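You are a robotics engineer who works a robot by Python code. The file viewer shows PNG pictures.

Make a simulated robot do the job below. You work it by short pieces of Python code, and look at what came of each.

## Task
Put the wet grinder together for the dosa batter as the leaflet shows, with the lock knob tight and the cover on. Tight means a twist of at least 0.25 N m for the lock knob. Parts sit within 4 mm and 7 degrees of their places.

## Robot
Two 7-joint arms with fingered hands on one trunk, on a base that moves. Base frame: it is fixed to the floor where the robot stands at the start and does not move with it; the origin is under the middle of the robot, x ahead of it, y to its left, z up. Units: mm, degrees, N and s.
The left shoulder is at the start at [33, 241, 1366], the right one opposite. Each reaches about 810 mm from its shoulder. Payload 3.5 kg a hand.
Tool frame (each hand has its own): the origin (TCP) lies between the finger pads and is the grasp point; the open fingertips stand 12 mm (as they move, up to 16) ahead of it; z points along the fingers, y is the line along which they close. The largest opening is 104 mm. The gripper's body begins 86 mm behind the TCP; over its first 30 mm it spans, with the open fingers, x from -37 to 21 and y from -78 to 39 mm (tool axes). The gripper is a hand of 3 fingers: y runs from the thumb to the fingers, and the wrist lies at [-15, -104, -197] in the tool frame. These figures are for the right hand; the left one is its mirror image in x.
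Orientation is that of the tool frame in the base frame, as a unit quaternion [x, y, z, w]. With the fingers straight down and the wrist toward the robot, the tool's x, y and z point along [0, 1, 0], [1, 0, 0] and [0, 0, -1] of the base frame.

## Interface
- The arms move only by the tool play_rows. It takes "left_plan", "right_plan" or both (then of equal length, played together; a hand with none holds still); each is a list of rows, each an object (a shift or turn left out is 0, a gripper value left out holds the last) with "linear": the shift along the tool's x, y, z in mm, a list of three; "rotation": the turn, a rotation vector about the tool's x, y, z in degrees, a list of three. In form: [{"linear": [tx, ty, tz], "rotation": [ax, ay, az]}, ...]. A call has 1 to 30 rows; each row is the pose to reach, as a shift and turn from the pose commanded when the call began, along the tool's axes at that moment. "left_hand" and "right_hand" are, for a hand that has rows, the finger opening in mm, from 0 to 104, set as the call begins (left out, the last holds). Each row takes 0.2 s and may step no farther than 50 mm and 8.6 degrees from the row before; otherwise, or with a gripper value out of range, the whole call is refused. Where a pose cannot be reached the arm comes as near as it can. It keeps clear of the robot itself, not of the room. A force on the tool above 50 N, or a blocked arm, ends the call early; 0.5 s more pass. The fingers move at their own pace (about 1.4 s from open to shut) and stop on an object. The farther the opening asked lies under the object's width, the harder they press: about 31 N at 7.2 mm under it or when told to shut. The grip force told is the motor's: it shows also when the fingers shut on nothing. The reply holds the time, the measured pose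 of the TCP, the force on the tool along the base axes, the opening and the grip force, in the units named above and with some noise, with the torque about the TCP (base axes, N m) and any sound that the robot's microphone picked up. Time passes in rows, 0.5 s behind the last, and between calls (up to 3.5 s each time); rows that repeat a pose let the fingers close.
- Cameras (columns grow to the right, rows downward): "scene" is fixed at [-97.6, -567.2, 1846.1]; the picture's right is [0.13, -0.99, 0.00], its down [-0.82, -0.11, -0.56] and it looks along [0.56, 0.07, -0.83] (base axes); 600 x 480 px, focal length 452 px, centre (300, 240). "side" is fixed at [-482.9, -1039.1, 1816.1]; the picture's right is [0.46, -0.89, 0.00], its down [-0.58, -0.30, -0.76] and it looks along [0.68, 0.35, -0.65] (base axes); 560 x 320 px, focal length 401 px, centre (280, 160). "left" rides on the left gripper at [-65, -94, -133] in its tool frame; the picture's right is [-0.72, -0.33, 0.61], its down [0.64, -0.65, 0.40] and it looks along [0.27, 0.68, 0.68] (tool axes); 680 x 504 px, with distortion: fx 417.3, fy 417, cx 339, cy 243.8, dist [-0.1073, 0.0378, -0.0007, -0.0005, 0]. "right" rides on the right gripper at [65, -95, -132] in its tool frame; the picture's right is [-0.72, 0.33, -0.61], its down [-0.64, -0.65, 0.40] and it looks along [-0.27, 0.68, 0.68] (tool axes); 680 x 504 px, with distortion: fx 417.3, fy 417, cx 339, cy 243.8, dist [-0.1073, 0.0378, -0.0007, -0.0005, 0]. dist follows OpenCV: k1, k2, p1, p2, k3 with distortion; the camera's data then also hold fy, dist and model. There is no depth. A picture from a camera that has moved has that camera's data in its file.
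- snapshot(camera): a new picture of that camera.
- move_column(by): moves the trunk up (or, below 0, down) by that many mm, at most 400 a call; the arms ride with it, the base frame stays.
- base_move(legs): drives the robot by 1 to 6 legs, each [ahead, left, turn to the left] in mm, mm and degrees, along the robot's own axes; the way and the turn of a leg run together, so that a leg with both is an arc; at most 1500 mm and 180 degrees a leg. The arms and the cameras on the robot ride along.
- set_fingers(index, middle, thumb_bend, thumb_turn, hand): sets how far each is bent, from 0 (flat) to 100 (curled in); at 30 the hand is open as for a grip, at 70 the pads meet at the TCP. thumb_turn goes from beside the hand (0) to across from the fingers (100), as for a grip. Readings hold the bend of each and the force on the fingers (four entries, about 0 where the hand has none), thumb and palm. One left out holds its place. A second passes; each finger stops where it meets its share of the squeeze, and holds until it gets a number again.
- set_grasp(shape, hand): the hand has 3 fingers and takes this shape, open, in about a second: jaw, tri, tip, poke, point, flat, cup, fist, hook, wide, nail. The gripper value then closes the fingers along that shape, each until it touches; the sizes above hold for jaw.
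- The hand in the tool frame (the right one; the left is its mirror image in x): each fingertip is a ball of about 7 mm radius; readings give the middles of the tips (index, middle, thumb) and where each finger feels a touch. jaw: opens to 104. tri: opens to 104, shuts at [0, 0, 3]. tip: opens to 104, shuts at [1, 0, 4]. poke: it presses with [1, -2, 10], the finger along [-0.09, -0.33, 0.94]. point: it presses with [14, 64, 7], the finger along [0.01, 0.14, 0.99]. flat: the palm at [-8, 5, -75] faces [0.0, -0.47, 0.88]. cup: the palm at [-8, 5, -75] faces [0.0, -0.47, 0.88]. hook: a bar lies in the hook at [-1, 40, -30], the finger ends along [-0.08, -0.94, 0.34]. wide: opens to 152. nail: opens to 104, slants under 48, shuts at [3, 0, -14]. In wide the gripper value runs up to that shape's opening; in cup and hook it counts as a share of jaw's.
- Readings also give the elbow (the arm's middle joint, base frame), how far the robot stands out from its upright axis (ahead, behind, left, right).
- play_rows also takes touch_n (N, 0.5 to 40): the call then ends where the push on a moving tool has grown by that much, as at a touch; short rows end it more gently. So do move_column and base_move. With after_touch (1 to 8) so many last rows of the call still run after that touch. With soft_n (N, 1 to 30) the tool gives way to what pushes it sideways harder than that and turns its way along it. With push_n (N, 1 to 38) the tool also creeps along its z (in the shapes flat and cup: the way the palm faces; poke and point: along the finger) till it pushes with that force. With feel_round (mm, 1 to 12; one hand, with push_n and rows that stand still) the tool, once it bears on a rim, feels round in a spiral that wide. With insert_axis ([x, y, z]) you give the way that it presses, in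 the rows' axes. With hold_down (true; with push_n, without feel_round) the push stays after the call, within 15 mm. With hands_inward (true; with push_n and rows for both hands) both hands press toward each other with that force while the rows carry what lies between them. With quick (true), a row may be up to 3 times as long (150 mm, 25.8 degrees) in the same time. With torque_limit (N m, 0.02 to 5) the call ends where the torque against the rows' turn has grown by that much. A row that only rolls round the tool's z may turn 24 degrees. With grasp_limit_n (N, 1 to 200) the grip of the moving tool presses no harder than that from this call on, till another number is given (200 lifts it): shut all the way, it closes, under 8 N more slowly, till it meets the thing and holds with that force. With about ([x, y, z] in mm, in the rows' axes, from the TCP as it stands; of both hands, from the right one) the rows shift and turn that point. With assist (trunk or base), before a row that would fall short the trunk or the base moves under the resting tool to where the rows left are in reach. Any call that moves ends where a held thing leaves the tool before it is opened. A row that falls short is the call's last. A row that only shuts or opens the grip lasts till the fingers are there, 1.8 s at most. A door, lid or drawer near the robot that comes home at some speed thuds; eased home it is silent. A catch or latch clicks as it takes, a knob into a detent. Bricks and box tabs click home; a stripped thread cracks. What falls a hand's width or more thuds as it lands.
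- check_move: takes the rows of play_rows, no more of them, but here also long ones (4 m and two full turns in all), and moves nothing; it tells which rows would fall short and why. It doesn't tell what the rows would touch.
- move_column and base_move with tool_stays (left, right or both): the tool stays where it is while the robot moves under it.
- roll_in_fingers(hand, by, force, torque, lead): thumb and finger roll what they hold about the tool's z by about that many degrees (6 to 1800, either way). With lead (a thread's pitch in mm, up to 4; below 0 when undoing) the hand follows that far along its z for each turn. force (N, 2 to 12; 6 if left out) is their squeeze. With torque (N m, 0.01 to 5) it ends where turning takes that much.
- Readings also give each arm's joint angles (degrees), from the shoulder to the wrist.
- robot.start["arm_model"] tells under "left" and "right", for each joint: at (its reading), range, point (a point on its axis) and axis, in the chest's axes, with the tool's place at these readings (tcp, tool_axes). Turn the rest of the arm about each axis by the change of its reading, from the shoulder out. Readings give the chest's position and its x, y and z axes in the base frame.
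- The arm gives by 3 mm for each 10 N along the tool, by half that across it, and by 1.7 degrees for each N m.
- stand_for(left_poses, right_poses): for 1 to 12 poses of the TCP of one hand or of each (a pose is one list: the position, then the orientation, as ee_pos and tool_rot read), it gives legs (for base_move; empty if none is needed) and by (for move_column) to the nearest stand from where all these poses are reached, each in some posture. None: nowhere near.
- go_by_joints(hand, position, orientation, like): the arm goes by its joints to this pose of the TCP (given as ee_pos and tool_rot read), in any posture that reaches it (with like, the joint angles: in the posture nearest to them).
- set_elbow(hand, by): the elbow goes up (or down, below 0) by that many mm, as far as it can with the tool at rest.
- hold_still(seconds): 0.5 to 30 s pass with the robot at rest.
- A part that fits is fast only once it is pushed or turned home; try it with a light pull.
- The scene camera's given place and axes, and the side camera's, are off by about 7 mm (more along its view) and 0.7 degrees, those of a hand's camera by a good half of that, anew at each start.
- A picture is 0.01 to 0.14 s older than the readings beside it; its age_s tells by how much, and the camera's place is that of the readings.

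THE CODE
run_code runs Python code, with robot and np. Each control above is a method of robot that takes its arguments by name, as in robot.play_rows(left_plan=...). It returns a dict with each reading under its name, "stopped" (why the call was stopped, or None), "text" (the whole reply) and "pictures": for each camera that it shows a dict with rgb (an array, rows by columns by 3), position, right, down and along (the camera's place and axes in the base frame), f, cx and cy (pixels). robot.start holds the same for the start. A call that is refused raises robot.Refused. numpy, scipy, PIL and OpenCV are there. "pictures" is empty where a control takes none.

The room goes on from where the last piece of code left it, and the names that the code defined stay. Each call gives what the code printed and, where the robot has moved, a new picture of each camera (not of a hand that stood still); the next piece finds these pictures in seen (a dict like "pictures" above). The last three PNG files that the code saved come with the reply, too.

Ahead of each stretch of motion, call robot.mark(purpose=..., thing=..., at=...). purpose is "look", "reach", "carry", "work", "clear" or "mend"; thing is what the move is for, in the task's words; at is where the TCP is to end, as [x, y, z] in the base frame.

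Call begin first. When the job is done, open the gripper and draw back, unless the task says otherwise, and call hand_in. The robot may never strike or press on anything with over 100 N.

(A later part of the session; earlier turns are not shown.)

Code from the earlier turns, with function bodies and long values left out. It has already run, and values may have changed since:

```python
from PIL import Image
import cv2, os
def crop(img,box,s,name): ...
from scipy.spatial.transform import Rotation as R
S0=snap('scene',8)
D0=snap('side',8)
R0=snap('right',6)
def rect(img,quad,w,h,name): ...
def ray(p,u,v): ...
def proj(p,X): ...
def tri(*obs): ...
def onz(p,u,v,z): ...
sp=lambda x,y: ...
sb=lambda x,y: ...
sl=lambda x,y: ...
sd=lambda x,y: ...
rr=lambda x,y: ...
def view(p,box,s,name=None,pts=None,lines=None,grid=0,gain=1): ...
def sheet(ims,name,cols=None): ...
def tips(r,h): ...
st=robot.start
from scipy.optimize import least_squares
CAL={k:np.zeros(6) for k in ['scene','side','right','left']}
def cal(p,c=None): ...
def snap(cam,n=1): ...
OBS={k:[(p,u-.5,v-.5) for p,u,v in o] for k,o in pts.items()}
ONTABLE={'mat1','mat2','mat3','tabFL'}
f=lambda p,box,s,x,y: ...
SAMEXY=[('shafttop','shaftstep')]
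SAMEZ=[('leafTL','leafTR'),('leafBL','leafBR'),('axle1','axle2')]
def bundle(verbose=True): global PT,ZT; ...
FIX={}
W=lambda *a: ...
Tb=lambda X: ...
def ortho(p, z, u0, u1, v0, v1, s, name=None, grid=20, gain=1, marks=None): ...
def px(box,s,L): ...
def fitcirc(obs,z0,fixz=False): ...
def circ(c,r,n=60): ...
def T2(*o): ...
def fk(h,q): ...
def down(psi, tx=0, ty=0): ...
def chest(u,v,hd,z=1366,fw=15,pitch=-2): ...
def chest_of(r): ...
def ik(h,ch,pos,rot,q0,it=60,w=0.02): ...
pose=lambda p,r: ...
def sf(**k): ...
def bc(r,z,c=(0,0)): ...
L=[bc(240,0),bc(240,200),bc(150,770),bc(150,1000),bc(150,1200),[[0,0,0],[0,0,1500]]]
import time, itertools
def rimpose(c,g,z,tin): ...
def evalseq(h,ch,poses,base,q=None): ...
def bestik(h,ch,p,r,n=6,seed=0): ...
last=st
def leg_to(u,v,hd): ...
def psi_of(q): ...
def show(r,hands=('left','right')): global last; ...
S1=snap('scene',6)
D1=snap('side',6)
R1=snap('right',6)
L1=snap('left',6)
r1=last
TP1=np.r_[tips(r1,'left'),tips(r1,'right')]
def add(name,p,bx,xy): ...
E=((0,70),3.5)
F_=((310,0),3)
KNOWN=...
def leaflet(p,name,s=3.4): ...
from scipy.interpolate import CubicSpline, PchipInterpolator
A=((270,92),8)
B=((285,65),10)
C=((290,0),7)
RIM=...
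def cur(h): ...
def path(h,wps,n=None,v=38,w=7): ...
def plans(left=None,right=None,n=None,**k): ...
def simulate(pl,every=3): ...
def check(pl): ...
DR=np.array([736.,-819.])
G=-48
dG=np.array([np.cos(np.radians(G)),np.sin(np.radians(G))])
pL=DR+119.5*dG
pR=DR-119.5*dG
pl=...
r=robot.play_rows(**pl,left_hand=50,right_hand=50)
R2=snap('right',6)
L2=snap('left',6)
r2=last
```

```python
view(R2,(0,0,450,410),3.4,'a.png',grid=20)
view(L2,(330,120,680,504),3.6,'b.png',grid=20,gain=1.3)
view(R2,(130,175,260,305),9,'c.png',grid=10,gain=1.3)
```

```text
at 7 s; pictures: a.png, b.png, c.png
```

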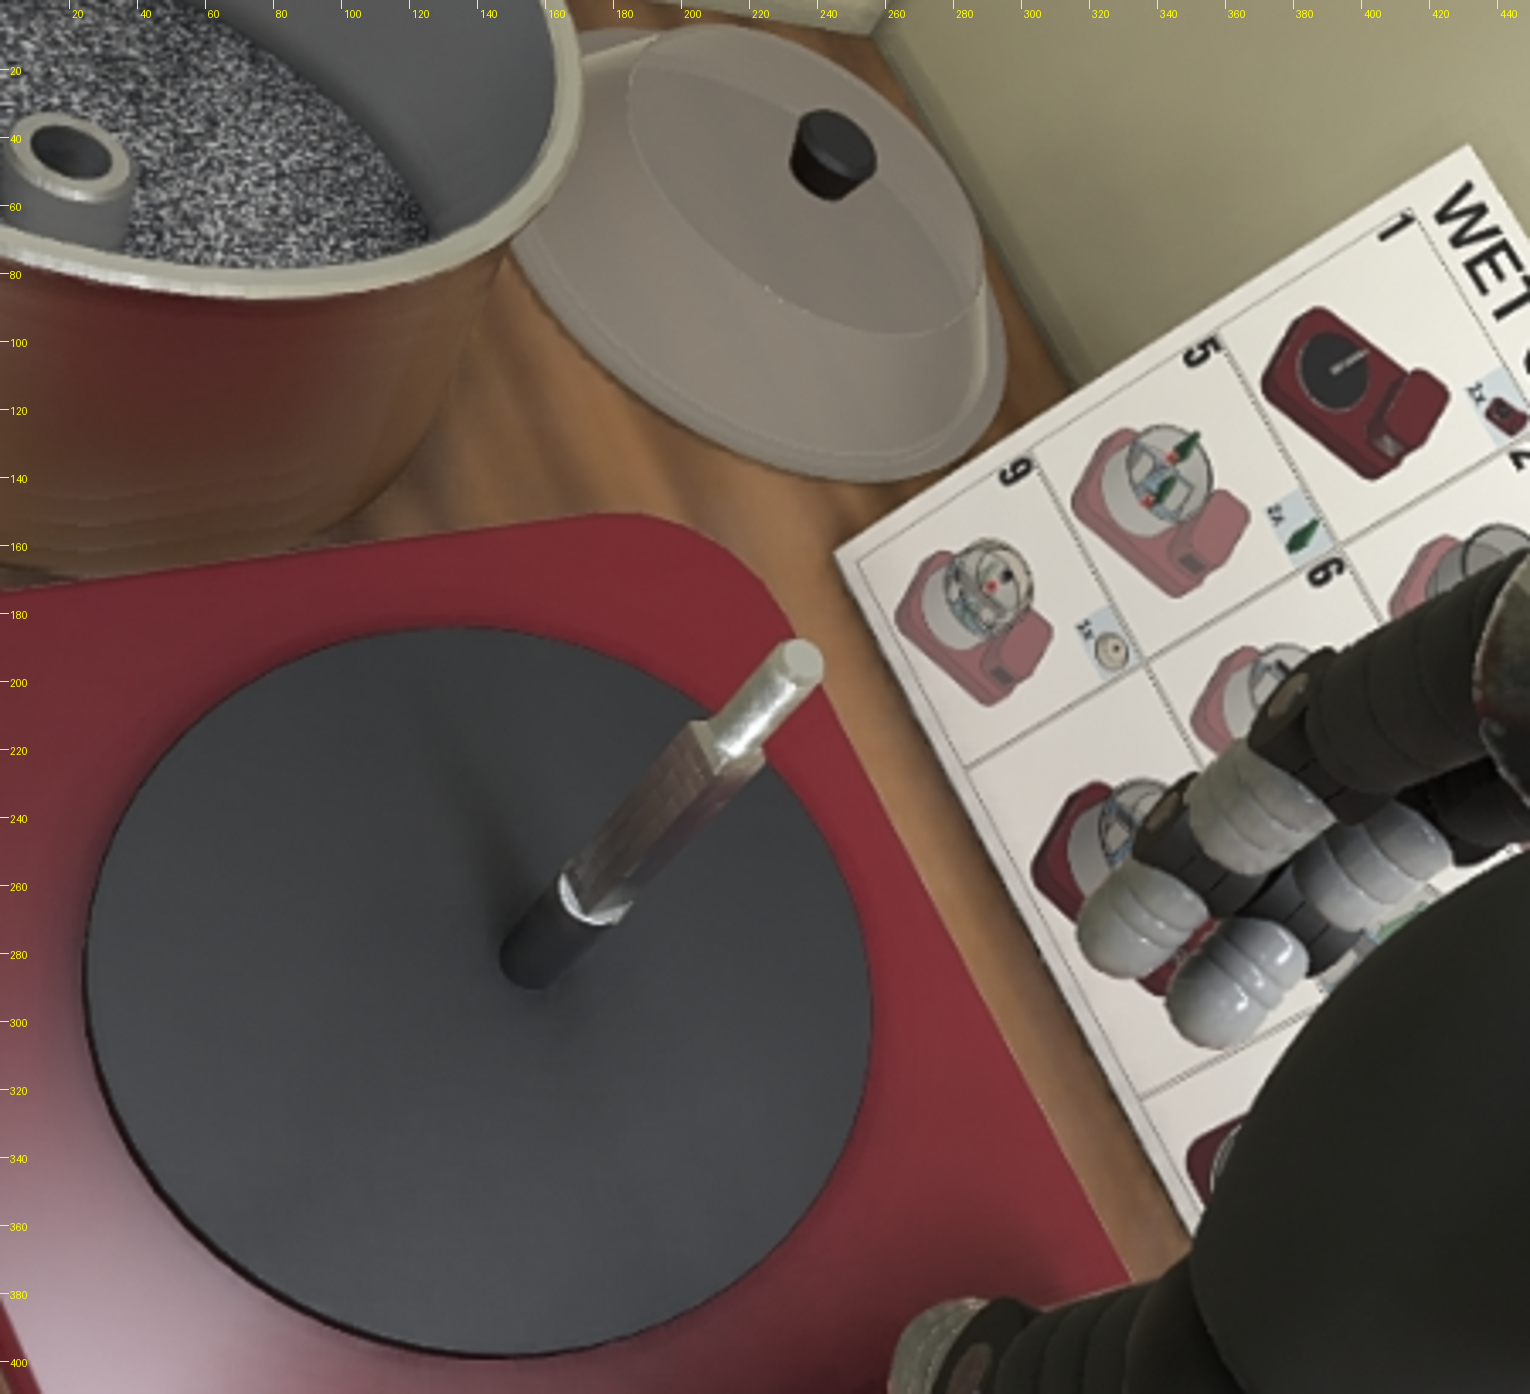

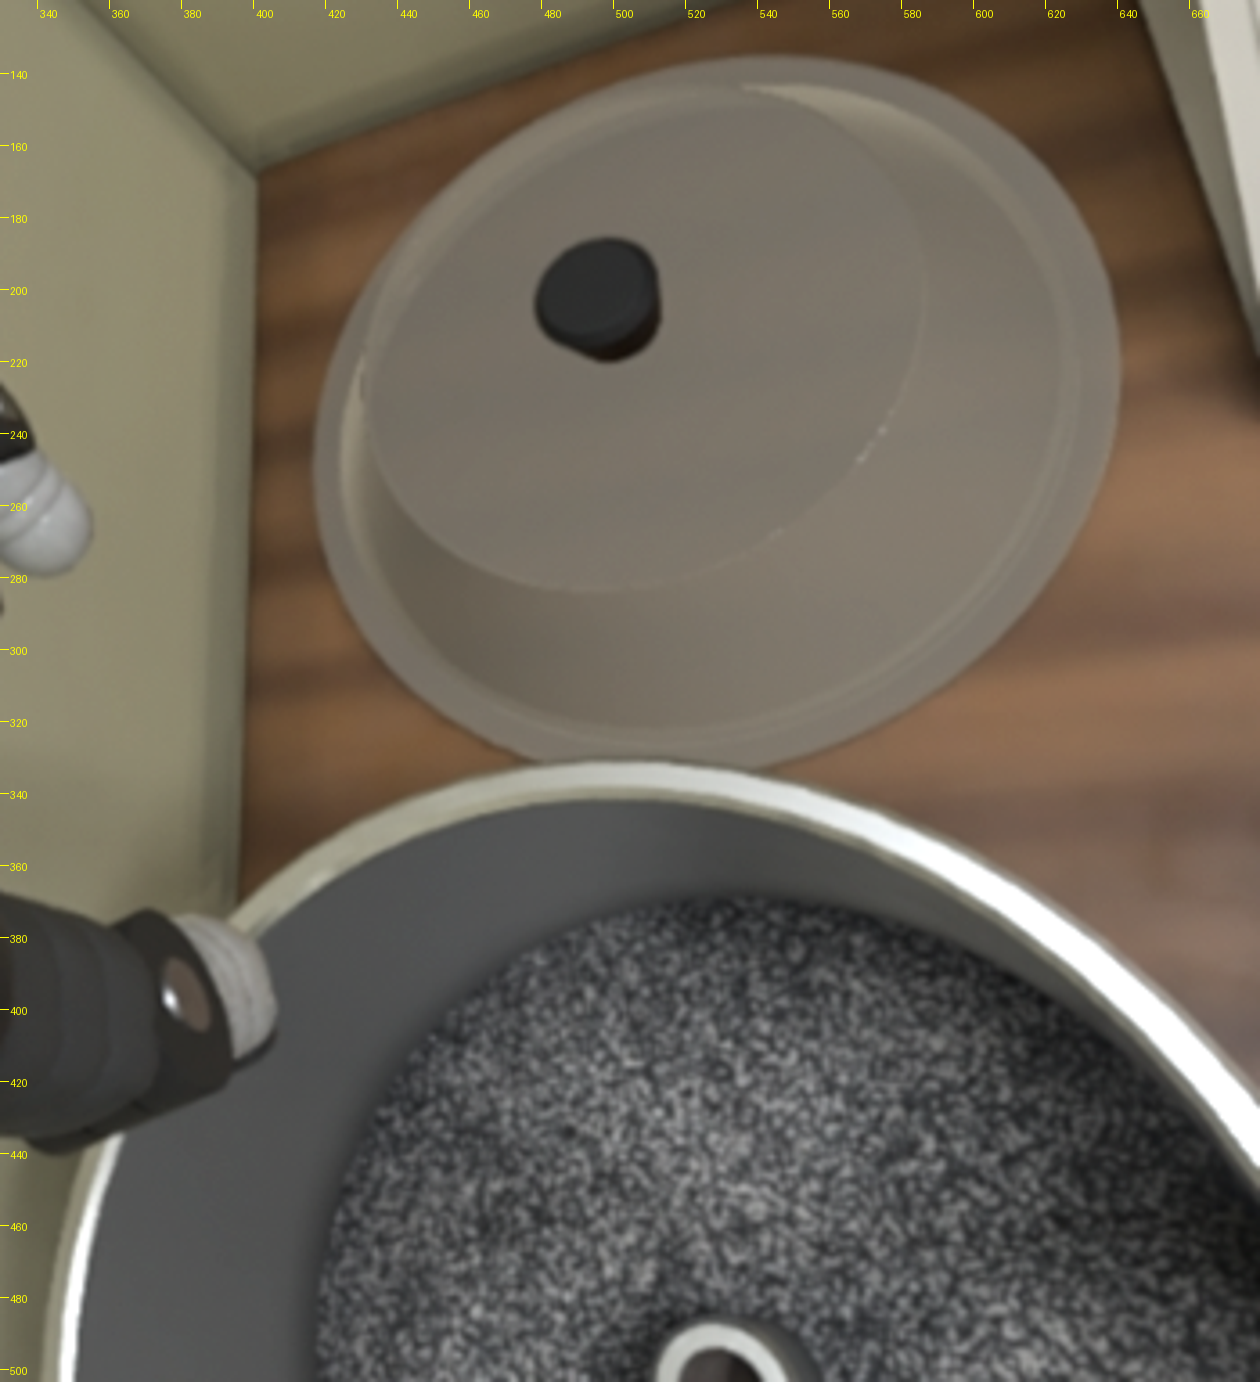

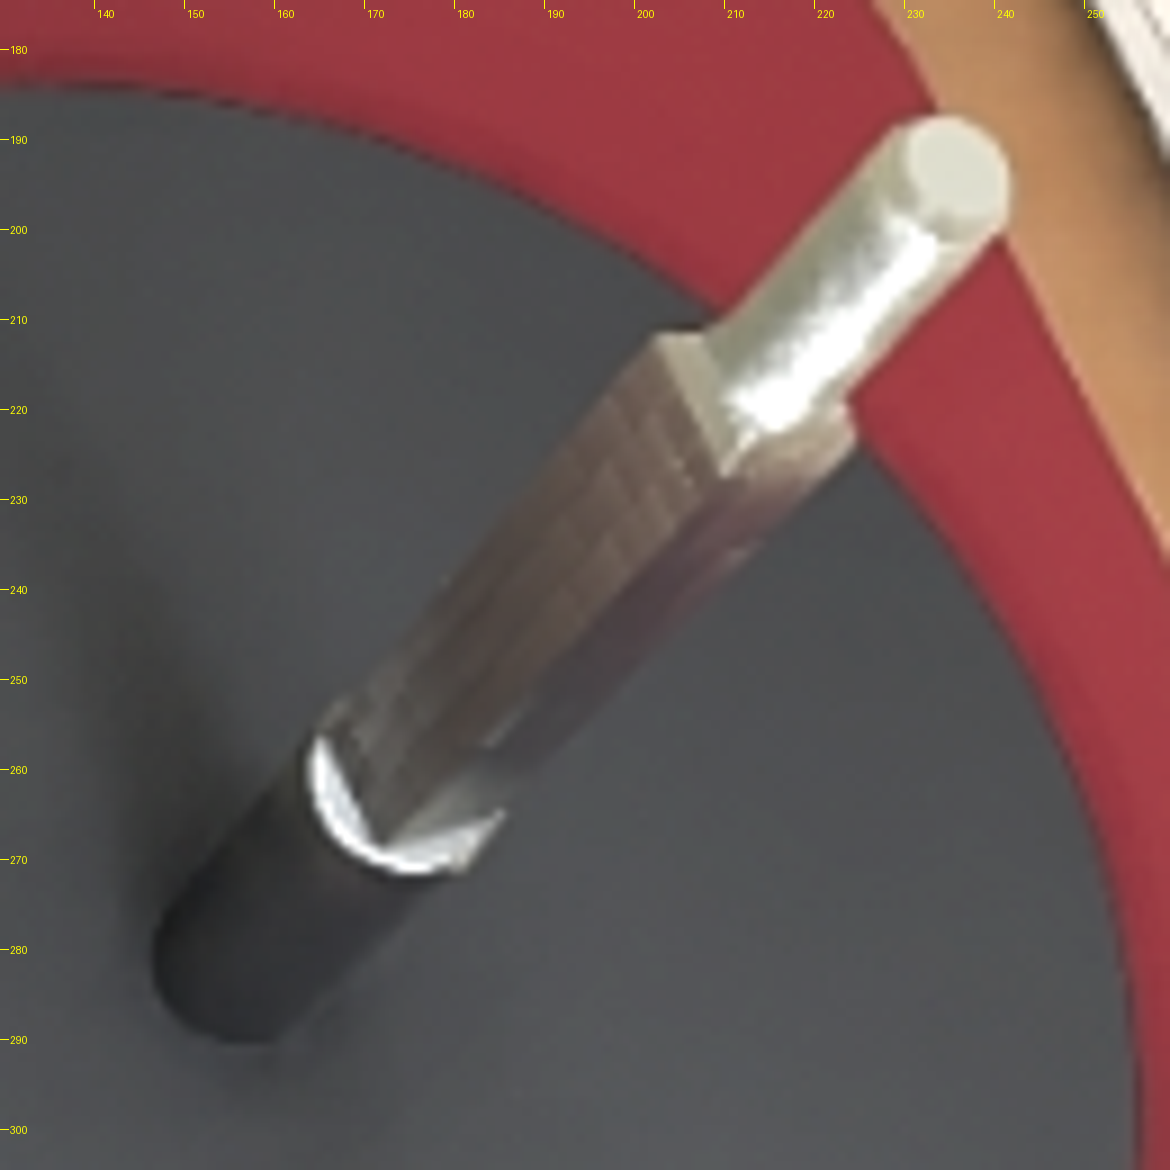

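```python
def snap(cam,n=4,verbose=False):
    ps=[robot.snapshot(camera=cam)['pictures'][cam] for i in range(n)]
    p=dict(ps[-1]); p['cam']=cam; p['rgb']=np.clip(np.mean([q['rgb'] for q in ps],0)+.5,0,255).astype(np.uint8)
    for k in ('position','right','down','along'): p[k]=np.mean([q[k] for q in ps],0)
    if verbose: print(np.std([q['position'] for q in ps],0).round(2).tolist(),np.degrees(np.std([q['along'] for q in ps],0)).round(3).tolist())
    return p
R2=snap('right',10,True); L2=snap('left',10,True)
E=((0,0),3.4);F_=((330,120),3.6);H_=((130,175),9)
add('shafttop',R2,H_,(956,166)); add('leafTL',R2,E,(1468,144)); add('leafBL',R2,E,(833,552)); add('coverknob',R2,E,(837,143)); add('coverknob',L2,F_,(596,288))
add('tube',R2,E,(71,152)); add('tube',S0,((270,92),8),(391,461)); add('tube',L2,F_,(718,1382))
add('tabFR',L2,F_,(258,174)); add('tabFR',S0,((270,92),8),(1214,131)); add('tabFR',L1,((310,0),3),(62,834)); ONTABLE.add('tabFR')
bundle()
for k in ('shafttop','tube','coverknob','hub'): print(k,Tb(PT[k]))
RIM2=[(R2,px(*E,[(0,224),(120,253),(260,268),(400,251),(490,208),(545,140),(555,80),(533,0)])),(L2,px(*F_,[(290,925),(400,845),(520,807),(640,799),(800,830),(1000,930),(1150,1060),(1255,1180),(118,1160),(88,1270),(77,1375)]))]
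print(fitcirc(RIM2,900)); print(fitcirc(RIM2+RIM[:2],900))
print('outer',fitcirc([(R2,px(*E,[(0,260),(130,289),(280,298),(440,272),(540,205),(582,100),(565,0)])),(L2,px(*F_,[(240,905),(380,812),(520,770),(640,762),(800,785),(1000,875),(1150,1000),(1255,1120),(95,1150),(60,1260),(43,1375)]))],900))
TT=[(R2,px(*E,[(86,970),(130,800),(250,680),(450,627),(620,660),(830,850),(872,1020),(820,1200),(680,1320),(510,1354),(300,1300),(140,1150)])),(L1,px((310,0),3,[(1105,1012),(1000,1040),(910,1120),(860,1250),(865,1400),(905,1500)]))]
print(fitcirc(TT,845))
print(fitcirc(TT+[(S0,px((270,92),8,[(367,950),(420,830),(520,765),(640,744),(780,770),(880,850),(929,970)]))],845))
```

```text
[0.0, 0.0, 0.0] [0.0, 0.0, 0.0]
[0.0, 0.0, 0.0] [0.0, 0.0, 0.0]
{'scene': array([ -7.2 , -11.78,   1.73,   0.41,   0.5 ,   0.08]), 'side': array([-6.34,  0.81,  5.14, -0.28,  0.03, -0.39]), 'right': array([ 3.88, -3.01,  0.72,  0.18, -0.05, -0.15]), 'left': array([-2.08,  1.54, -1.4 ,  0.37,  0.39, -0.08])}
ZT 768.9272561922003 cost 30.580518059040195
mat1 [ 383.5 -583.3  768.9] [ 0.  -0.2  0.3  0.1  0.2 -0.1 -0.1  0.2]
mat2 [  78.  -702.8  768.7] [-0.6 -0.4 -0.5 -0.1  0.5 -0. ]
mat3 [ 547.3 -998.4  769. ] [-0.5 -0.3  0.5  0.3  0.1  0.1]
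washer [ 430.1 -793.3  783.5] [-0.  -0.2  0.  -0.1  0.   0.1]
shafttop [ 714.4 -608.7 1009.2] [ 0.3  0.3  0.2 -0.   0.9 -0.2 -0.5  0.1]
shaftstep [ 714.4 -608.6  895.1] [ 0.   0.2  0.3 -0.6  0.2  0.5]
coverknob [1086.4 -755.4  843. ] [-0.3  0.1  0.4 -0.  -0.4  0.5  0.4 -0.7  0.5 -1.1  0.   0.8]
hub [ 262.3 -815.8  840.7] [ 0.1 -0.2 -0.1 -0.  -0.   0.1]
knob [ 227.4 -967.7  795.3] [-0.  0.  0. -0.]
barc [ 389.1 -908.3  831.7] [ 0.2 -0.4 -0.  -0.4 -0.1  0.4]
leafTL [ 977.  -904.5 1030.6] [ 0.3  0.7 -0.3  0.2 -0.8  0.3  0.2 -0.5 -0.1 -1.1]
leafTR [  590.3 -1057.4  1030.6] [ 0.1  0.1 -0.1 -0.2]
leafBR [ 534.6 -918.6  770.2] [-0.2  0.1 -0.1 -0.3  0.2 -0.1]
leafBL [ 925.3 -766.9  770.2] [-0.2  0.  -0.   0.5  0.2 -1.  -0.8 -0.4]
axle1 [ 316.5 -671.4  811.5] [ 0.3  0.5  0.4  0.  -0.2 -0.3]
axle2 [ 205.  -714.4  811.5] [ 0.1  0.3  0.  -0.5]
tabFL [1070.  -293.2  769. ] [ 0.6  0.7  0.1 -0.1 -0.3  0.1]
sockN [ 248.  -778.4  797. ] [ 0.1 -0.3  0.2 -0.1 -0.   0.2]
c+- [ 371.2 -833.5  798.9] [ 0.3 -0.3 -0.3  0.1 -0.   0.1]
c-- [ 193.8 -903.6  798.6] [ 0.1 -0.1  0.  -0.1 -0.   0.1]
tube [ 990.9 -494.6  805.8] [ 0.3  0.2  0.7  0.  -0.3  0.4]
tabFR [1288.4 -843.3  768.9] [ 0.2 -0.3  0.7  0.  -0.3  1. ]
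known [-1.2 -0.   0.1 -0.1 -1.1 -0.2 -0.2  0.1 -0.2  0.2 -0.7 -0.3 -0.   0.8
 -0.1  0.3 -0.2 -0.3  0.5  0.2 -0.4 -0.1  2.7 -2.1 -1.3  1.1  0.1  0.3
  0.8 -3.6 -3.8 -2.   0.3  0.8 -0.   1.3 -0.2  0.2 -0.2  0.4]
shafttop [ 440.1 -829.  1009.2]
tube [ 739.3 -824.6  805.8]
coverknob [  732.  -1102.2   843. ]
hub [ -56.5 -855.1  840.7]
(array([ 736.5, -821.9,  898.5]), np.float64(118.3), array([-0.1, -0.3,  0.2,  0.5,  0.9,  1.7,  1.8,  0.2, -2.1,  0.1,  0.1,
       -0.1, -0.8, -1.3, -1.4, -0.5,  0.3,  0.4,  0.3]))
(array([ 734.3, -820.5,  901.1]), np.float64(117.6), array([ 0.4,  0.3,  0.9,  1.2,  1.5,  2.1,  1.9,  0.1, -0.3,  1.8,  1.6,
        1.1, -0.1, -1.2, -1.9, -1.3,  1.8,  1.6,  1.2,  0.5, -2.4, -1.3,
       -1.4, -1.6,  0.4,  1. , -1.5, -1.1,  2.2,  2.5,  0.5,  1.1,  1.2,
       -0.8, -2.8, -1.2,  0.6,  1.3, -2.7, -3.5, -3. , -1. ,  0. ]))
outer (array([ 738.3, -822.6,  896.1]), np.float64(127.4), array([ 0.9,  0.8,  0.2,  0.9,  0.8,  2. ,  4.2,  0.8, -0.1, -0.9, -1.1,
       -0.8, -1.1, -2.3, -2.7, -2. , -0.5,  0.8]))
(array([ 442.5, -831.3,  843.9]), np.float64(100.4), array([-2. , -2. , -1.8, -1.7, -0.7,  0.5,  1.1,  2.3,  1.9,  0.2, -1. ,
       -1.8, -3.1, -0.8, -1.7, -1.6,  4.1,  8. ]))
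(array([ 442.6, -831.6,  843.5]), np.float64(100.2), array([-1.7, -1.6, -1.5, -1.4, -0.5,  0.7,  1.2,  2.4,  2.1,  0.4, -0.8,
       -1.5, -3.1, -0.8, -1.7, -1.6,  4.3,  8.2, -0.1, -1.5, -1.4, -0.3,
        2.3, -0.6, -1.8]))
at 7 s; pictures: none, as the robot has not moved
```

```python
def cal(p,c=None,d=None):
    raw=p.get('raw',p)
    c=CAL[p['cam']] if c is None else c
    d=raw.get('d',np.zeros(6)) if d is None else d
    q=dict(p); q['raw']=raw
    A=np.c_[raw['right'],raw['down'],raw['along']]
    U_,_,Vt=np.linalg.svd(A); A=U_@Vt
    e=c+d
    q['position']=np.array(raw['position'])+A@e[:3]
    B=A@R.from_rotvec(np.radians(e[3:])).as_matrix()
    q['right'],q['down'],q['along']=B.T
    return q
def normxy(p,L):
    L=np.array(L,float).reshape(-1,2)
    if 'dist' in p:
        K=np.array([[p['f'],0,p['cx']],[0,p['fy'],p['cy']],[0,0,1]])
        xy=cv2.undistortPointsIter(L.reshape(-1,1,2),K,np.array(p['dist']),None,None,(3,50,1e-9))[:,0]
    else: xy=(L-[p['cx'],p['cy']])/p['f']
    return np.c_[xy,np.ones(len(xy))]
CIRC={'rim':dict(obs=RIM2+RIM,x=np.r_[W(736,-820,900),118]),'tt':dict(obs=TT+[(S0,px((270,92),8,[(367,950),(420,830),(520,765),(640,744),(780,770),(880,850),(929,970)])),(R0,px((290,0),7,[(320,590),(345,500),(430,461),(530,480),(650,550),(740,635),(850,780),(915,950),(460,910),(365,760)]))],x=np.r_[W(442,-830,845),100])}
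CONC=[('rim','tube'),('tt','shafttop')]
def bundle(verbose=True,sp=.6,sr=.12):
    global PT,ZT
    names=list(OBS); cams=list(CAL); cn=list(CIRC)
    pics={id(p):p for k in names for p,_,_ in OBS[k]}; pics.update({id(p):p for k in cn for p,_ in CIRC[k]['obs']}); pics.update({id(a[1]):a[1] for a in KNOWN})
    hp=[i for i,p in pics.items() if p['cam'] in('left','right')]
    X0=np.array([tri(*[(cal(p),u,v) for p,u,v in OBS[k]])[0] for k in names])
    NO={k:[(id(p),normxy(p,[(u,v)])[0]) for p,u,v in OBS[k]] for k in names}
    NK=[(Y,id(p),normxy(p,[(u,v)])[0],s) for Y,p,u,v,s in KNOWN]
    NC={k:[(id(p),normxy(p,L)) for p,L in CIRC[k]['obs']] for k in cn}
    raw={}
    for i,p in pics.items():
        U_,_,Vt=np.linalg.svd(np.c_[p['right'],p['down'],p['along']]); raw[i]=(np.array(p['position']),U_@Vt)
    ids=list(pics); n1=25+3*len(names); n2=n1+4*len(cn)
    def res(x,det=False):
        C={k:x[6*i:6*i+6] for i,k in enumerate(cams)}; zt=x[24]; X=dict(zip(names,x[25:n1].reshape(-1,3))); CC=dict(zip(cn,x[n1:n2].reshape(-1,4))); D=dict(zip(hp,x[n2:].reshape(-1,6)))
        Ee=np.array([C[pics[i]['cam']]+D.get(i,0) for i in ids]); RM=R.from_rotvec(np.radians(Ee[:,3:])).as_matrix()
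        P={i:(raw[i][0]+raw[i][1]@e[:3],raw[i][1]@m,pics[i]['f']) for i,e,m in zip(ids,Ee,RM)}
        def pe(i,Y,n):
            o,B,f=P[i]; y=(Y-o)@B; return f*(y[:2]/y[2]-n[:2])
        r=[];dd={}
        for k in names:
            e=np.concatenate([pe(i,X[k],n) for i,n in NO[k]]); r.append(e/.5); dd[k]=e
            if k in ONTABLE: r.append([(X[k][2]-zt)/.7])
        e=[pe(i,Y,n) for Y,i,n,s in NK]; dd['known']=np.ravel(e); r.append((np.array(e)/np.array([a[3] for a in NK])[:,None]).ravel())
        for k in cn:
            c=CC[k]; ee=[]
            for i,N in NC[k]:
                o,B,f=P[i]; Dd=N@B.T; t=(c[2]-o[2])/Dd[:,2]; Q=o+Dd*t[:,None]; ee.append((np.hypot(*(Q-c[:3])[:,:2].T)-c[3])/(t/f))
            e=np.concatenate(ee); dd[k]=e; r.append(e/.8)
        for a,b in CONC: r.append((CC[a][:2]-X[b][:2])/.3)
        for a,b in SAMEXY: r.append((X[a]-X[b])[:2]/.5)
        for a,b in SAMEZ: r.append([(X[a]-X[b])[2]/.5])
        for k,(ax,val,s) in FIX.items(): r.append([((zt if k=='zt' else X[k][ax])-val)/s])
        for k in cams: r.append(C[k]/([7,7,12,.7,.7,.7] if k in('scene','side') else [4,4,5,.45,.45,.45]))
        for i in hp: r.append(D[i]/[sp,sp,sp,sr,sr,sr])
        return dd if det else np.concatenate(r)
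    s=least_squares(res,np.r_[np.concatenate([CAL[k] for k in cams]),769,X0.ravel(),np.ravel([CIRC[k]['x'] for k in cn]),np.zeros(6*len(hp))],loss='soft_l1',f_scale=2,x_scale='jac',max_nfev=25)
    x=s.x
    for i,k in enumerate(cams): CAL[k]=x[6*i:6*i+6]
    ZT=x[24]; PT=dict(zip(names,x[25:n1].reshape(-1,3)))
    for k,c in zip(cn,x[n1:n2].reshape(-1,4)): CIRC[k]['x']=c
    for i,d in zip(hp,x[n2:].reshape(-1,6)): pics[i]['d']=d
    with np.printoptions(precision=2):
        print(CAL); print('ZT',ZT,'cost',s.cost)
        for i in hp: print(pics[i]['cam'],pics[i]['d'])
    dd=res(x,True)
    if verbose:
        for k in names: print(k,Tb(PT[k]),dd[k])
        print('known',dd['known'])
        for k in cn: print(k,Tb(CIRC[k]['x'][:3]),CIRC[k]['x'][3].round(1),dd[k])
t=time.time(); bundle(); print(time.time()-t)
```

```text
{'scene': array([-1.56, -9.03, -0.75,  0.48,  0.24,  0.18]), 'side': array([-4.53,  1.44,  1.94, -0.31, -0.04, -0.21]), 'right': array([ 3.31, -3.12,  1.04,  0.  , -0.08, -0.2 ]), 'left': array([-2.77, -0.99, -3.27, -0.23,  0.4 , -0.61])}
ZT 766.502377344506 cost 101.3308741626993
right [ 0.57 -0.36  0.39 -0.06 -0.07 -0.01]
right [ 0.32  0.29  0.09 -0.05  0.09 -0.05]
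right [-0.97 -0.   -0.48  0.12 -0.02  0.05]
left [-0.03 -0.18  0.13  0.11 -0.01 -0.07]
left [-0.12  0.11 -0.38 -0.14  0.06  0.07]
left [ 0.1   0.04  0.19  0.01 -0.02 -0.04]
mat1 [ 140.6 -683.6  766.7] [ 0.1 -0.1  0.4  0.3 -0.1  0.  -0.1  0. ]
mat2 [-188.4 -681.9  766.4] [-0.8 -0.2 -0.4  0.3  0.3 -0.1]
mat3 [  139.3 -1129.9   766.6] [-0.3 -0.1  0.3  0.4  0.  -0. ]
washer [ 106.1 -895.9  781.5] [ 0. -0. -0.  0. -0.  0.]
shafttop [ 442.  -830.6 1004.9] [ 0.1  0.3  0.2  0.3  0.5 -0.2 -0.1  0.2]
shaftstep [ 442.1 -830.4  890.7] [ 0.1  0.1  0.5 -0.4  0.   0.2]
coverknob [  733.5 -1103.2   839. ] [-0.3  0.3  0.1 -0.  -0.3 -0.4  0.5 -1.6  0.6 -0.2 -0.3  0.8]
hub [ -58.3 -855.3  839. ] [ 0.  -0.2 -0.   0.   0.   0.1]
knob [-146.5 -983.8  792.8] [-0.  0.  0. -0.]
barc [  25.6 -988.   829.7] [ 0.3 -0.3 -0.1 -0.4 -0.1  0.3]
leafTL [  578.4 -1205.3  1026.8] [ 0.7  0.2  0.1  0.  -0.3 -0.   0.6 -0.2 -0.3 -0.9]
leafTR [  158.9 -1202.8  1026.8] [ 0.  0. -0. -0.]
leafBR [  157.  -1051.    767.9] [-0.1  0.4 -0.2 -0.2  0.2 -0.2]
leafBL [  578.1 -1053.5   768. ] [-0.3  0.1 -0.3  0.3 -0.2 -0.4 -0.2  0.2]
axle1 [  45.6 -740.5  810.7] [ 0.2  0.4  0.4 -0.  -0.2 -0.2]
axle2 [ -74.4 -739.5  810.6] [ 0.   0.3  0.1 -0.5]
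tabFL [ 891.7 -665.   766.5] [ 0.2  0.5 -0.2 -0.5 -0.1 -0.1]
sockN [ -57.9 -814.9  795.5] [ 0.1 -0.3  0.2 -0.1 -0.   0.2]
c+- [  36.5 -911.6  797. ] [ 0.3 -0.2 -0.4  0.2 -0.   0. ]
c-- [-154.6 -911.4  797.2] [ 0.1  0.   0.  -0.1 -0.1  0. ]
tube [ 734.5 -821.1  810.9] [ 0.4  0.1  0.3 -0.1  0.2  2.1]
tabFR [  889.9 -1255.5   766.4] [ 0.2 -0.6 -0.2 -0.1 -0.2  0.7]
known [-0.9  0.2  0.4  0.2 -0.7 -0.2 -0.3  0.3 -0.3  0.5 -0.7  0.  -0.   0.5
 -0.2 -0.1 -0.1 -0.7  1.3 -0.6  0.5 -0.9  3.1 -2.1  0.1  1.7  1.5  0.4
 -1.1 -3.8 -4.6 -2.4 -0.5  0.5 -0.5  1.  -0.2 -0.2 -0.3 -0.1]
rim [ 734.2 -820.7  899.8] 117.6 [-0.1 -0.6 -0.3 -0.3 -0.3  0.3  0.3 -1.3 -3.3 -0.4 -0.2 -0.1 -0.7 -0.8
 -0.5  1.6 -0.1  0.3  0.5  0.3 -0.4  0.1  0.  -0.3  0.2  0.3 -0.5 -0.5
  0.6  0.7  0.2  0.1  0.2 -0.3 -0.7 -0.3  0.2  0.5 -0.3 -0.5 -0.5 -0.2
 -0.1 -1.3  0.2  0.1 -0.1 -0.2 -0.3  0.4 -1.1  1.1  0.2  1.   0.9  1.3
  2.2  1.4  0.2]
tt [ 441.9 -830.7  843.5] 100.0 [-0.6 -0.2 -0.1 -0.6 -0.3 -0.4 -0.3  1.   1.1 -0.2 -0.9 -1.  -0.2  1.1
 -1.5 -3.1  1.8  5.9 -0.2 -0.7 -0.6 -0.2  0.7 -0.1 -0.3  0.4  0.1 -0.2
  0.4  1.1  0.6  1.  -0.2  1.4  1.2]
1.1655750274658203
at 7 s; pictures: none, as the robot has not moved
```

```python
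DR=np.array([734.3,-820.8]); pL=DR+120*dG; pR=DR-120*dG
pl=plans(left=[((*(pL+[-12,1]),990),down(-50)),((*pL,935),down(G)),((*pL,882),down(G))],
         right=[((520,-770,1060),down(-55)),((*(pR+[-25,-5]),1000),down(-49)),((*pR,935),down(G)),((*pR,882),down(G))],v=36)
simulate(pl,2)
t=robot.check_move(**pl)['text']; print(t)
if 'every row' in t:
    r=robot.play_rows(**pl); show(r)
```

```text
left 14 rows
   1 [ 747. -904. 1068.] 0 29 [ 56.  21. -52.  82.  21. -86.  59.] elb [ 820. -559. 1211.]
   3 [ 774. -907. 1040.] 0 34 [ 56.  22. -54.  77.  20. -81.  61.] elb [ 825. -553. 1208.]
   5 [ 794. -908. 1009.] 0 39 [ 55.  22. -55.  72.  19. -76.  64.] elb [ 824. -550. 1204.]
   7 [ 807. -909.  976.] 0 44 [ 53.  21. -56.  65.  18. -71.  65.] elb [ 818. -550. 1197.]
   9 [ 815. -910.  938.] 0 42 [ 52.  19. -57.  57.  16. -65.  67.] elb [ 805. -552. 1189.]
   11 [ 815. -910.  901.] 0 38 [ 51.  15. -58.  47.  14. -57.  68.] elb [ 786. -557. 1183.]
   13 [ 815. -910.  882.] 0 35 [ 51.  12. -59.  41.  13. -53.  68.] elb [ 773. -562. 1181.]
right 14 rows
   1 [ 387. -784. 1069.] 0 9 [  16.   22.  -26.  135.   16. -100.   25.] elb [ 134. -585. 1096.]
   3 [ 458. -778. 1066.] 0 16 [ 25.  17. -39. 127.  12. -99.  31.] elb [ 176. -615. 1103.]
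   5 [ 524. -769. 1059.] 0 18 [ 31.  10. -49. 118.  10. -97.  35.] elb [ 218. -635. 1113.]
   7 [ 591. -749. 1033.] 0 25 [ 35.   4. -58. 106.   8. -90.  40.] elb [ 259. -640. 1121.]
   9 [ 637. -735.  987.] 0 22 [ 37.  -1. -65.  93.   7. -80.  43.] elb [ 285. -635. 1125.]
   11 [ 654. -732.  918.] 0 20 [ 35.  -3. -71.  79.   4. -67.  47.] elb [ 296. -624. 1121.]
   13 [ 654. -732.  882.] 0 19 [ 35.  -4. -73.  72.   3. -60.  49.] elb [ 300. -618. 1119.]
every row is in reach
left fingertips at the last pose, as now bent (base frame): [[1117.0, -566.0, 877.0], [1125.0, -551.0, 877.0], [1062.0, -531.0, 878.0]]
right fingertips at the last pose, as now bent (base frame): [[910.0, -448.0, 879.0], [904.0, -463.0, 879.0], [849.0, -424.0, 880.0]]
t 10.0 stopped: None | base [ 432.4 -374.9] -75.1 chest [ 435.8 -386.7 1366.1] pitch 2.0
  left [ 814.  -910.8  879.5] psi -48.3 lean [-0.2  0.2] F [-1.1  0.3  0.2] M [0.034, -0.024, 0.02] w 49.7 g 0.0
     q [ 49.  11. -51.  40.   8. -53.  64.] elbow [ 768. -560. 1174.] ff [0.0, 0.0, 0.0, 0.0, 0.0, 0.0]
  right [ 656.1 -730.5  882.3] psi -47.6 lean [ 0.2 -0.1] F [-0.6  1.4  0.1] M [-0.004, 0.045, 0.0] w 50.1 g 0.0
     q [ 42.  -3. -84.  72.   9. -59.  59.] elbow [ 304. -649. 1139.] ff [0.0, 0.1, 0.1, 0.0, 0.0, 0.0]
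  >> left joints allow a turn about the tool's z of: [40.0, -20.0]
  >> right joints allow a turn about the tool's z of: [30.0, -50.0]
at 10 s; pictures: scene, right, left, side
```

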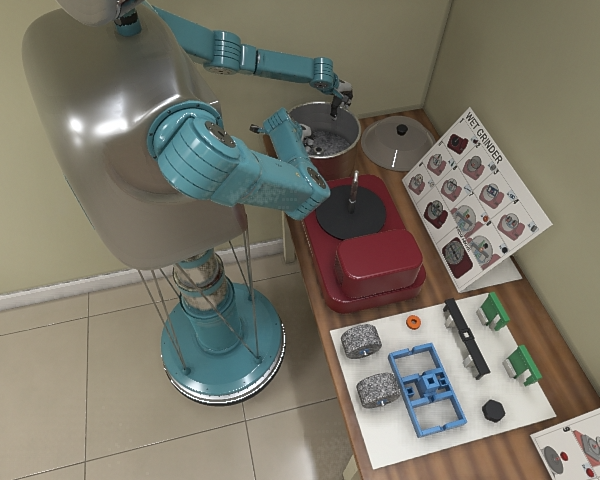

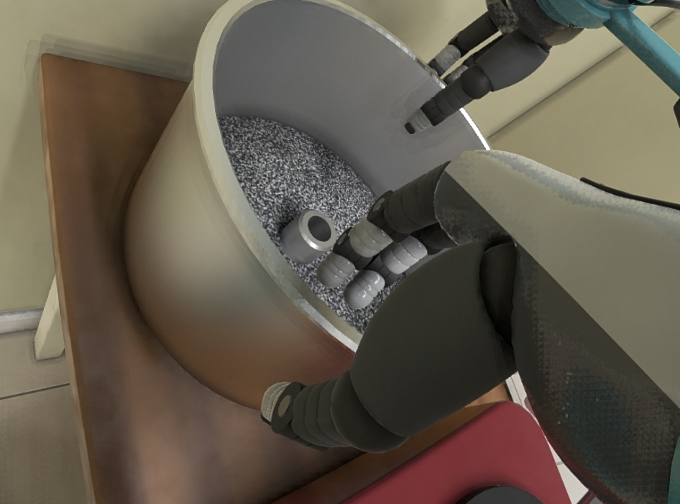

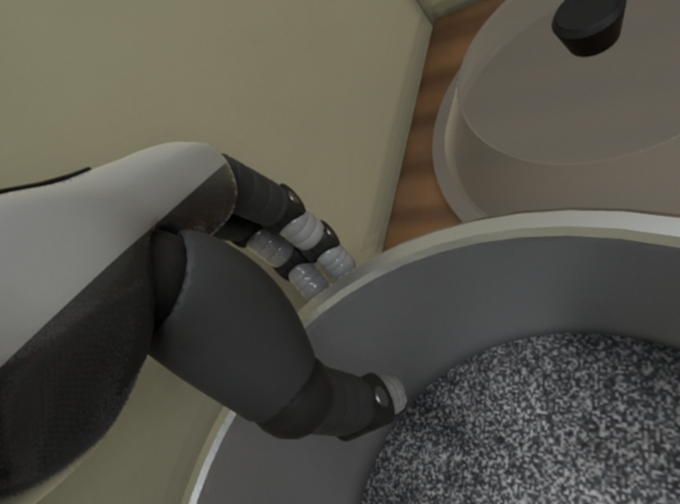

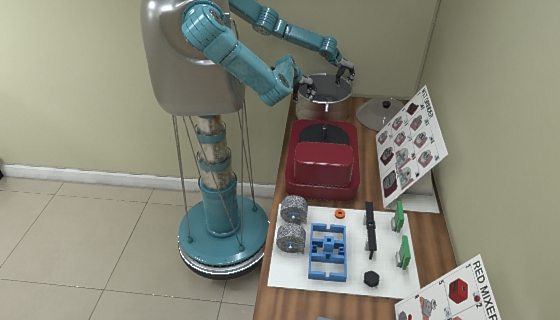

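```python
def settle():
    r=robot.snapshot(camera='side'); show(r); return r
r3=settle()
R3=snap('right',5); L3=snap('left',5)
def edgefit(p,X,search=5,pol=0,chan=None,minstr=3,mask=None):
    """subpixel edge points near the projected polyline X (base frame); pol: +1 brighter to the right of travel"""
    uv=proj(cal(p),X); t=np.gradient(uv,axis=0); t/=np.linalg.norm(t,axis=1)[:,None]; n=np.c_[-t[:,1],t[:,0]]
    img=p['rgb'].astype(np.float32); g=img.mean(2) if chan is None else img@np.float32(chan)
    s=np.arange(-search,search+.01,.25); out=[]
    for a,b,c in zip(uv,n,t):
        if not(3<a[0]<g.shape[1]-4 and 3<a[1]<g.shape[0]-4) or (mask and not mask(*a)): continue
        Q=(a+s[:,None,None]*b+np.array([-1,0,1])[None,:,None]*c).astype(np.float32)
        v=cv2.remap(g,Q[...,0],Q[...,1],cv2.INTER_CUBIC).mean(1); d=np.convolve(np.gradient(v)*4,[1,2,3,2,1],'same')/9; d=np.abs(d) if pol==0 else d*pol
        k=np.argmax(d[2:-2])+2
        if d[k]<minstr or k<=2 or k>=len(s)-3: continue
        off=.5*(d[k-1]-d[k+1])/(d[k-1]-2*d[k]+d[k+1]+1e-9); out.append(tuple(a+b*(s[k]+.25*off)))
    return out
rim=Tb(CIRC['rim']['x'][:3]); tb=Tb(PT['tube'])
L=[circ(rim,117.6),circ(tb,10),circ(tb,16),circ([*rim[:2],767],120)]
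view(cal(R3),(100,0,520,420),3.3,'a.png',lines=L,pts=np.r_[tips(last,'left'),tips(last,'right')],grid=20)
view(cal(L3),(180,180,680,504),2.8,'b.png',lines=L,pts=tips(last,'left'),grid=20)
```

```text
Traceback (most recent call last):
  File "code25", line 4, in <module>
    r3=settle()
  File "code25", line 3, in settle
    r=robot.snapshot(camera='side'); show(r); return r
                                     ~~~~^^^
  File "code16", line 12, in show
    x,y,h=r['robot x, y, heading']
          ~^^^^^^^^^^^^^^^^^^^^^^^
KeyError: 'robot x, y, heading'
at 10 s; pictures: none, as the robot has not moved
```

```python
r3=None
last=r
print(robot.snapshot(camera='right')['text'])
MOUNT={}
for h in ('left','right'):
    ps=[];rs=[]
    for rr_ in (st,r1,r2,r):
        if h not in rr_['pictures']: continue
        p=rr_['pictures'][h]; Rt=R.from_quat(rr_[h+'_tool_rot']); ps.append(Rt.inv().apply(p['position']-np.array(rr_[h+'_ee_pos']))); rs.append(Rt.inv()*R.from_matrix(np.c_[p['right'],p['down'],p['along']]))
    print(h,np.array(ps),[a.as_rotvec(degrees=True) for a in rs])
R3=snap('right',5); L3=snap('left',5)
print(R3['position'],L3['position'],[ (k,v['position']) for k,v in seen.items()],[ (k,v['position']) for k,v in r['pictures'].items()])
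def edgefit(p,X,search=5,pol=0,chan=None,minstr=3,mask=None):
    uv=proj(cal(p),X); t=np.gradient(uv,axis=0); t/=np.linalg.norm(t,axis=1)[:,None]; n=np.c_[-t[:,1],t[:,0]]
    img=p['rgb'].astype(np.float32); g=img.mean(2) if chan is None else img@np.float32(chan)
    s=np.arange(-search,search+.01,.25); out=[]
    for a,b,c in zip(uv,n,t):
        if not(3<a[0]<g.shape[1]-4 and 3<a[1]<g.shape[0]-4) or (mask and not mask(*a)): continue
        Q=(a+s[:,None,None]*b+np.array([-1,0,1])[None,:,None]*c).astype(np.float32)
        v=cv2.remap(g,Q[...,0],Q[...,1],cv2.INTER_CUBIC).mean(1); d=np.convolve(np.gradient(v)*4,[1,2,3,2,1],'same')/9; d=np.abs(d) if pol==0 else d*pol
        k=np.argmax(d[2:-2])+2
        if d[k]<minstr or k<=2 or k>=len(s)-3: continue
        off=.5*(d[k-1]-d[k+1])/(d[k-1]-2*d[k]+d[k+1]+1e-9); out.append(tuple(a+b*(s[k]+.25*off)))
    return out
rim=Tb(CIRC['rim']['x'][:3]); tb=Tb(PT['tube'])
L=[circ(rim,117.6),circ(tb,10),circ(tb,16),circ([*rim[:2],767],120)]
view(cal(R3),(100,0,520,420),3.3,'a.png',lines=L,pts=np.r_[tips(last,'left'),tips(last,'right')],grid=20)
view(cal(L3),(180,180,680,504),2.8,'b.png',lines=L,pts=tips(last,'left'),grid=20)
```

```text
taken
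left [[ -64.6  -93.1 -132. ]] [array([ -38.9,  -47.9, -134.3])]
right [[  64.2  -94.8 -132.6]] [array([-38.8,  48.1, 134.3])]
[ 823.1 -338.9 1013.7] [ 979.7 -562.  1013.7] [('scene', array([ -97.6, -567.2, 1846.1])), ('right', array([ 823.1, -338.9, 1013.7])), ('left', array([ 979.7, -562. , 1013.7])), ('side', array([ -482.9, -1039.1,  1816.1]))] []
at 10 s; pictures: a.png, b.png
```

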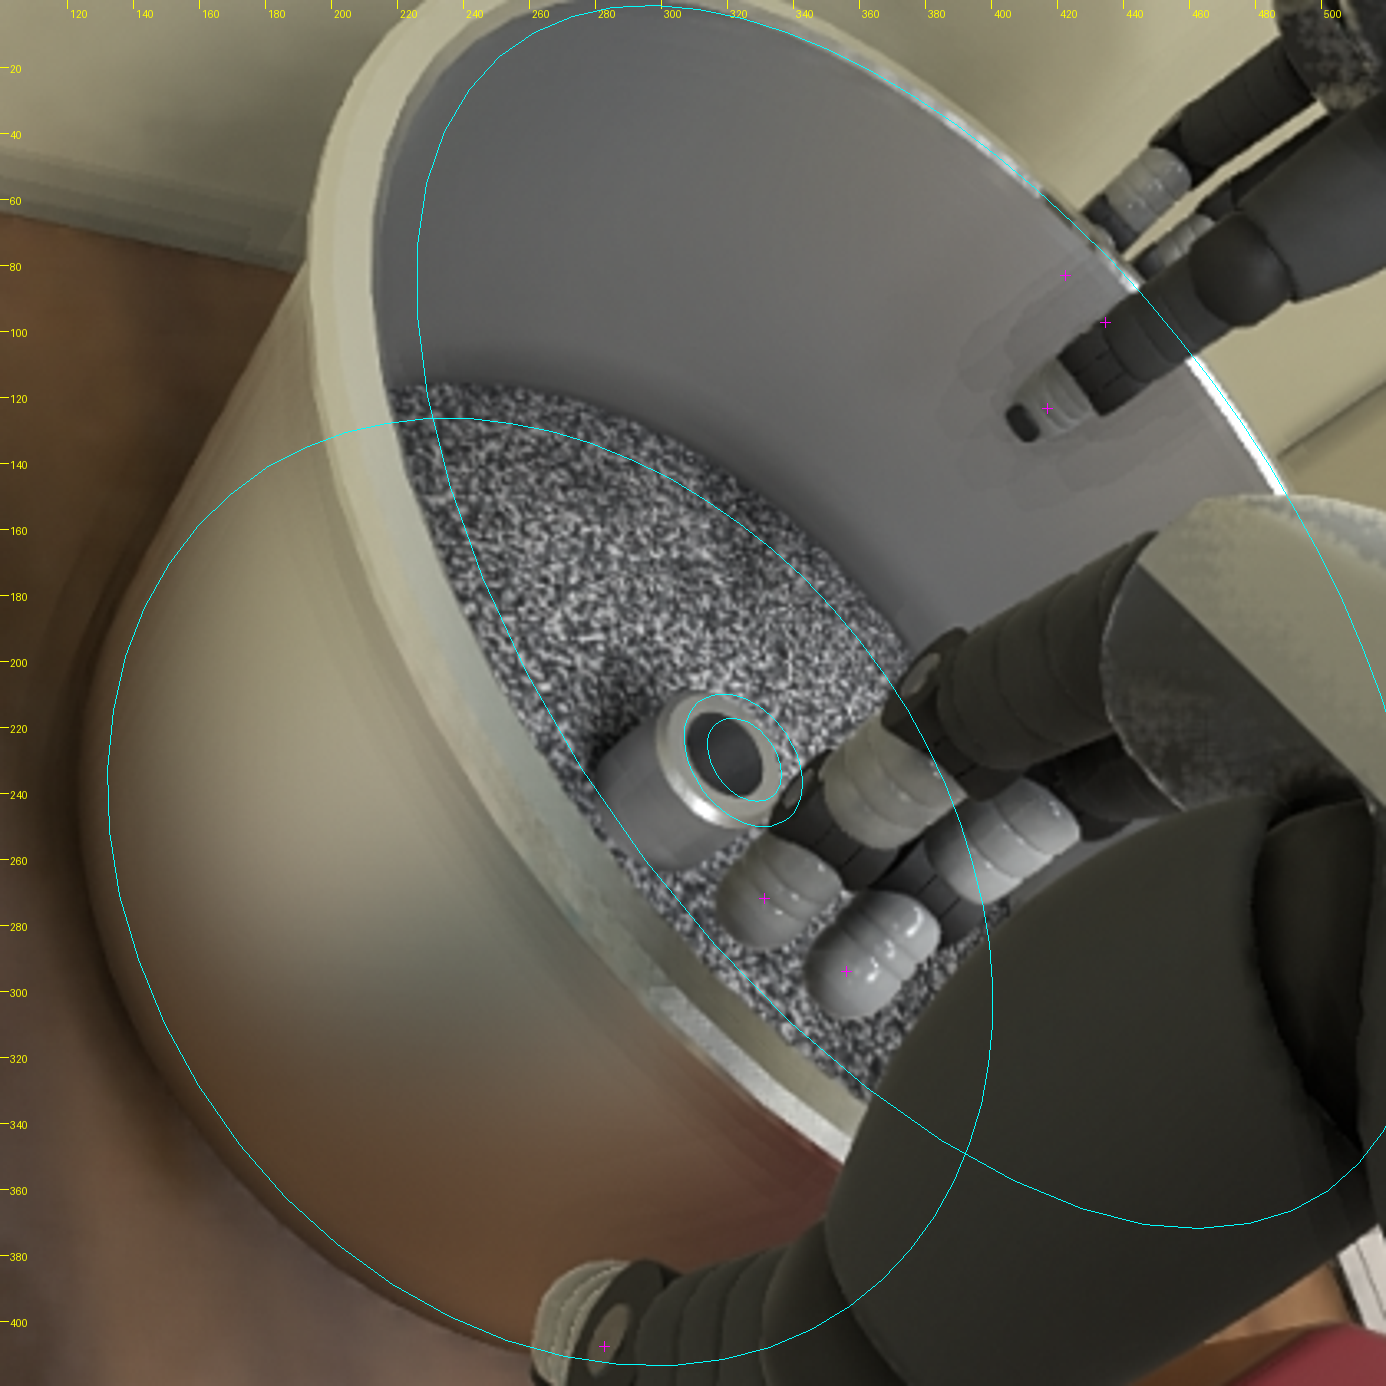

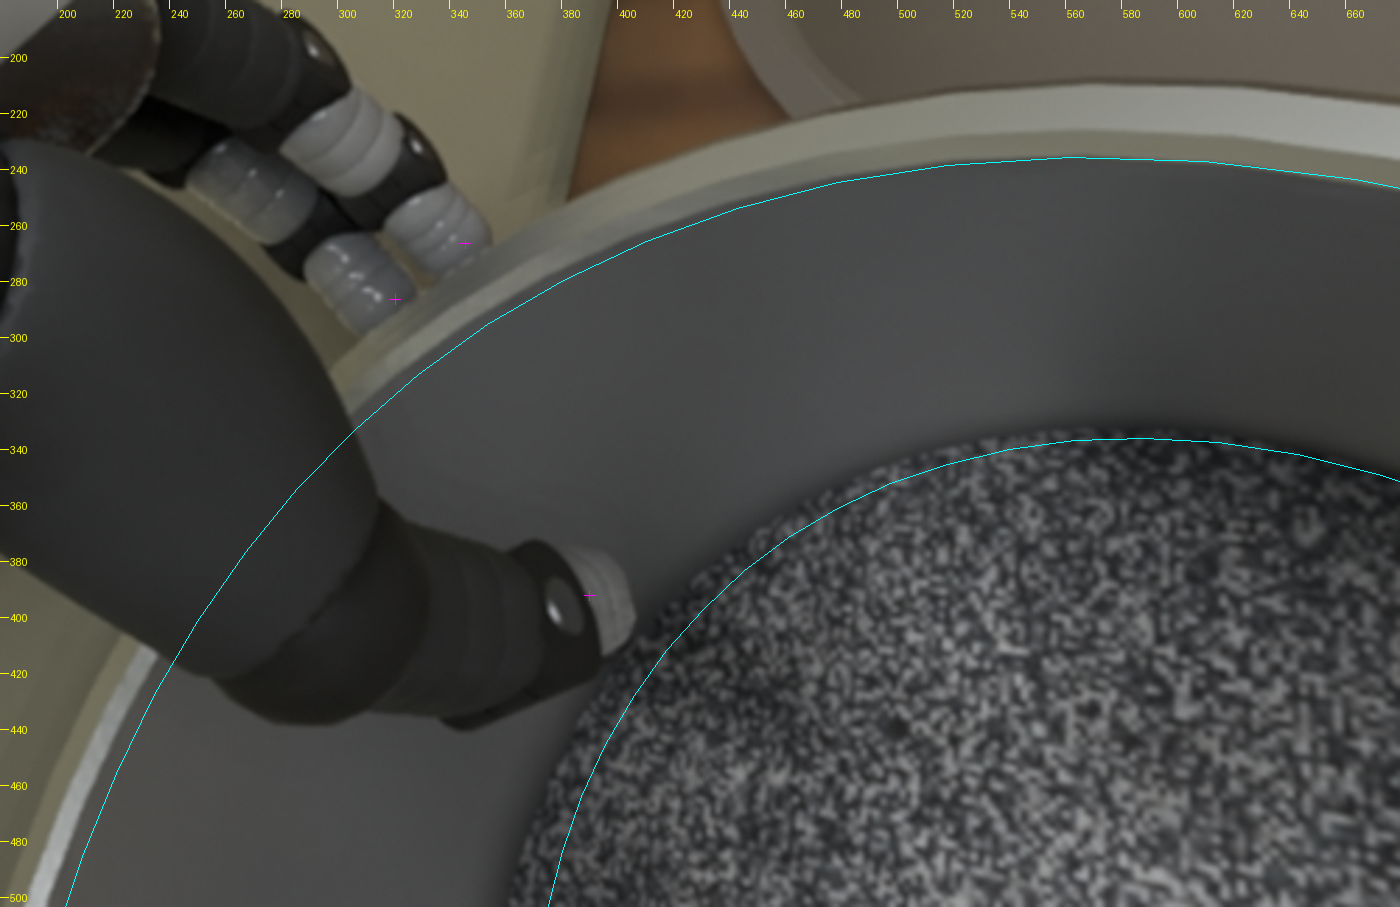

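```python
sheet([view(R3,(285,195,355,265),10,grid=10),view(R2,(0,15,70,85),10,grid=10),view(L2,(495,434,565,504),10,grid=10,gain=1.3),view(R3,(20,30,90,100),10,grid=10)],'a.png',2)
view(R3,(0,0,680,504),2.2,'b.png',grid=20)
view(L3,(340,0,680,260),4,'c.png',grid=20,gain=1.4)
```

```text
at 10 s; pictures: a.png, b.png, c.png
```

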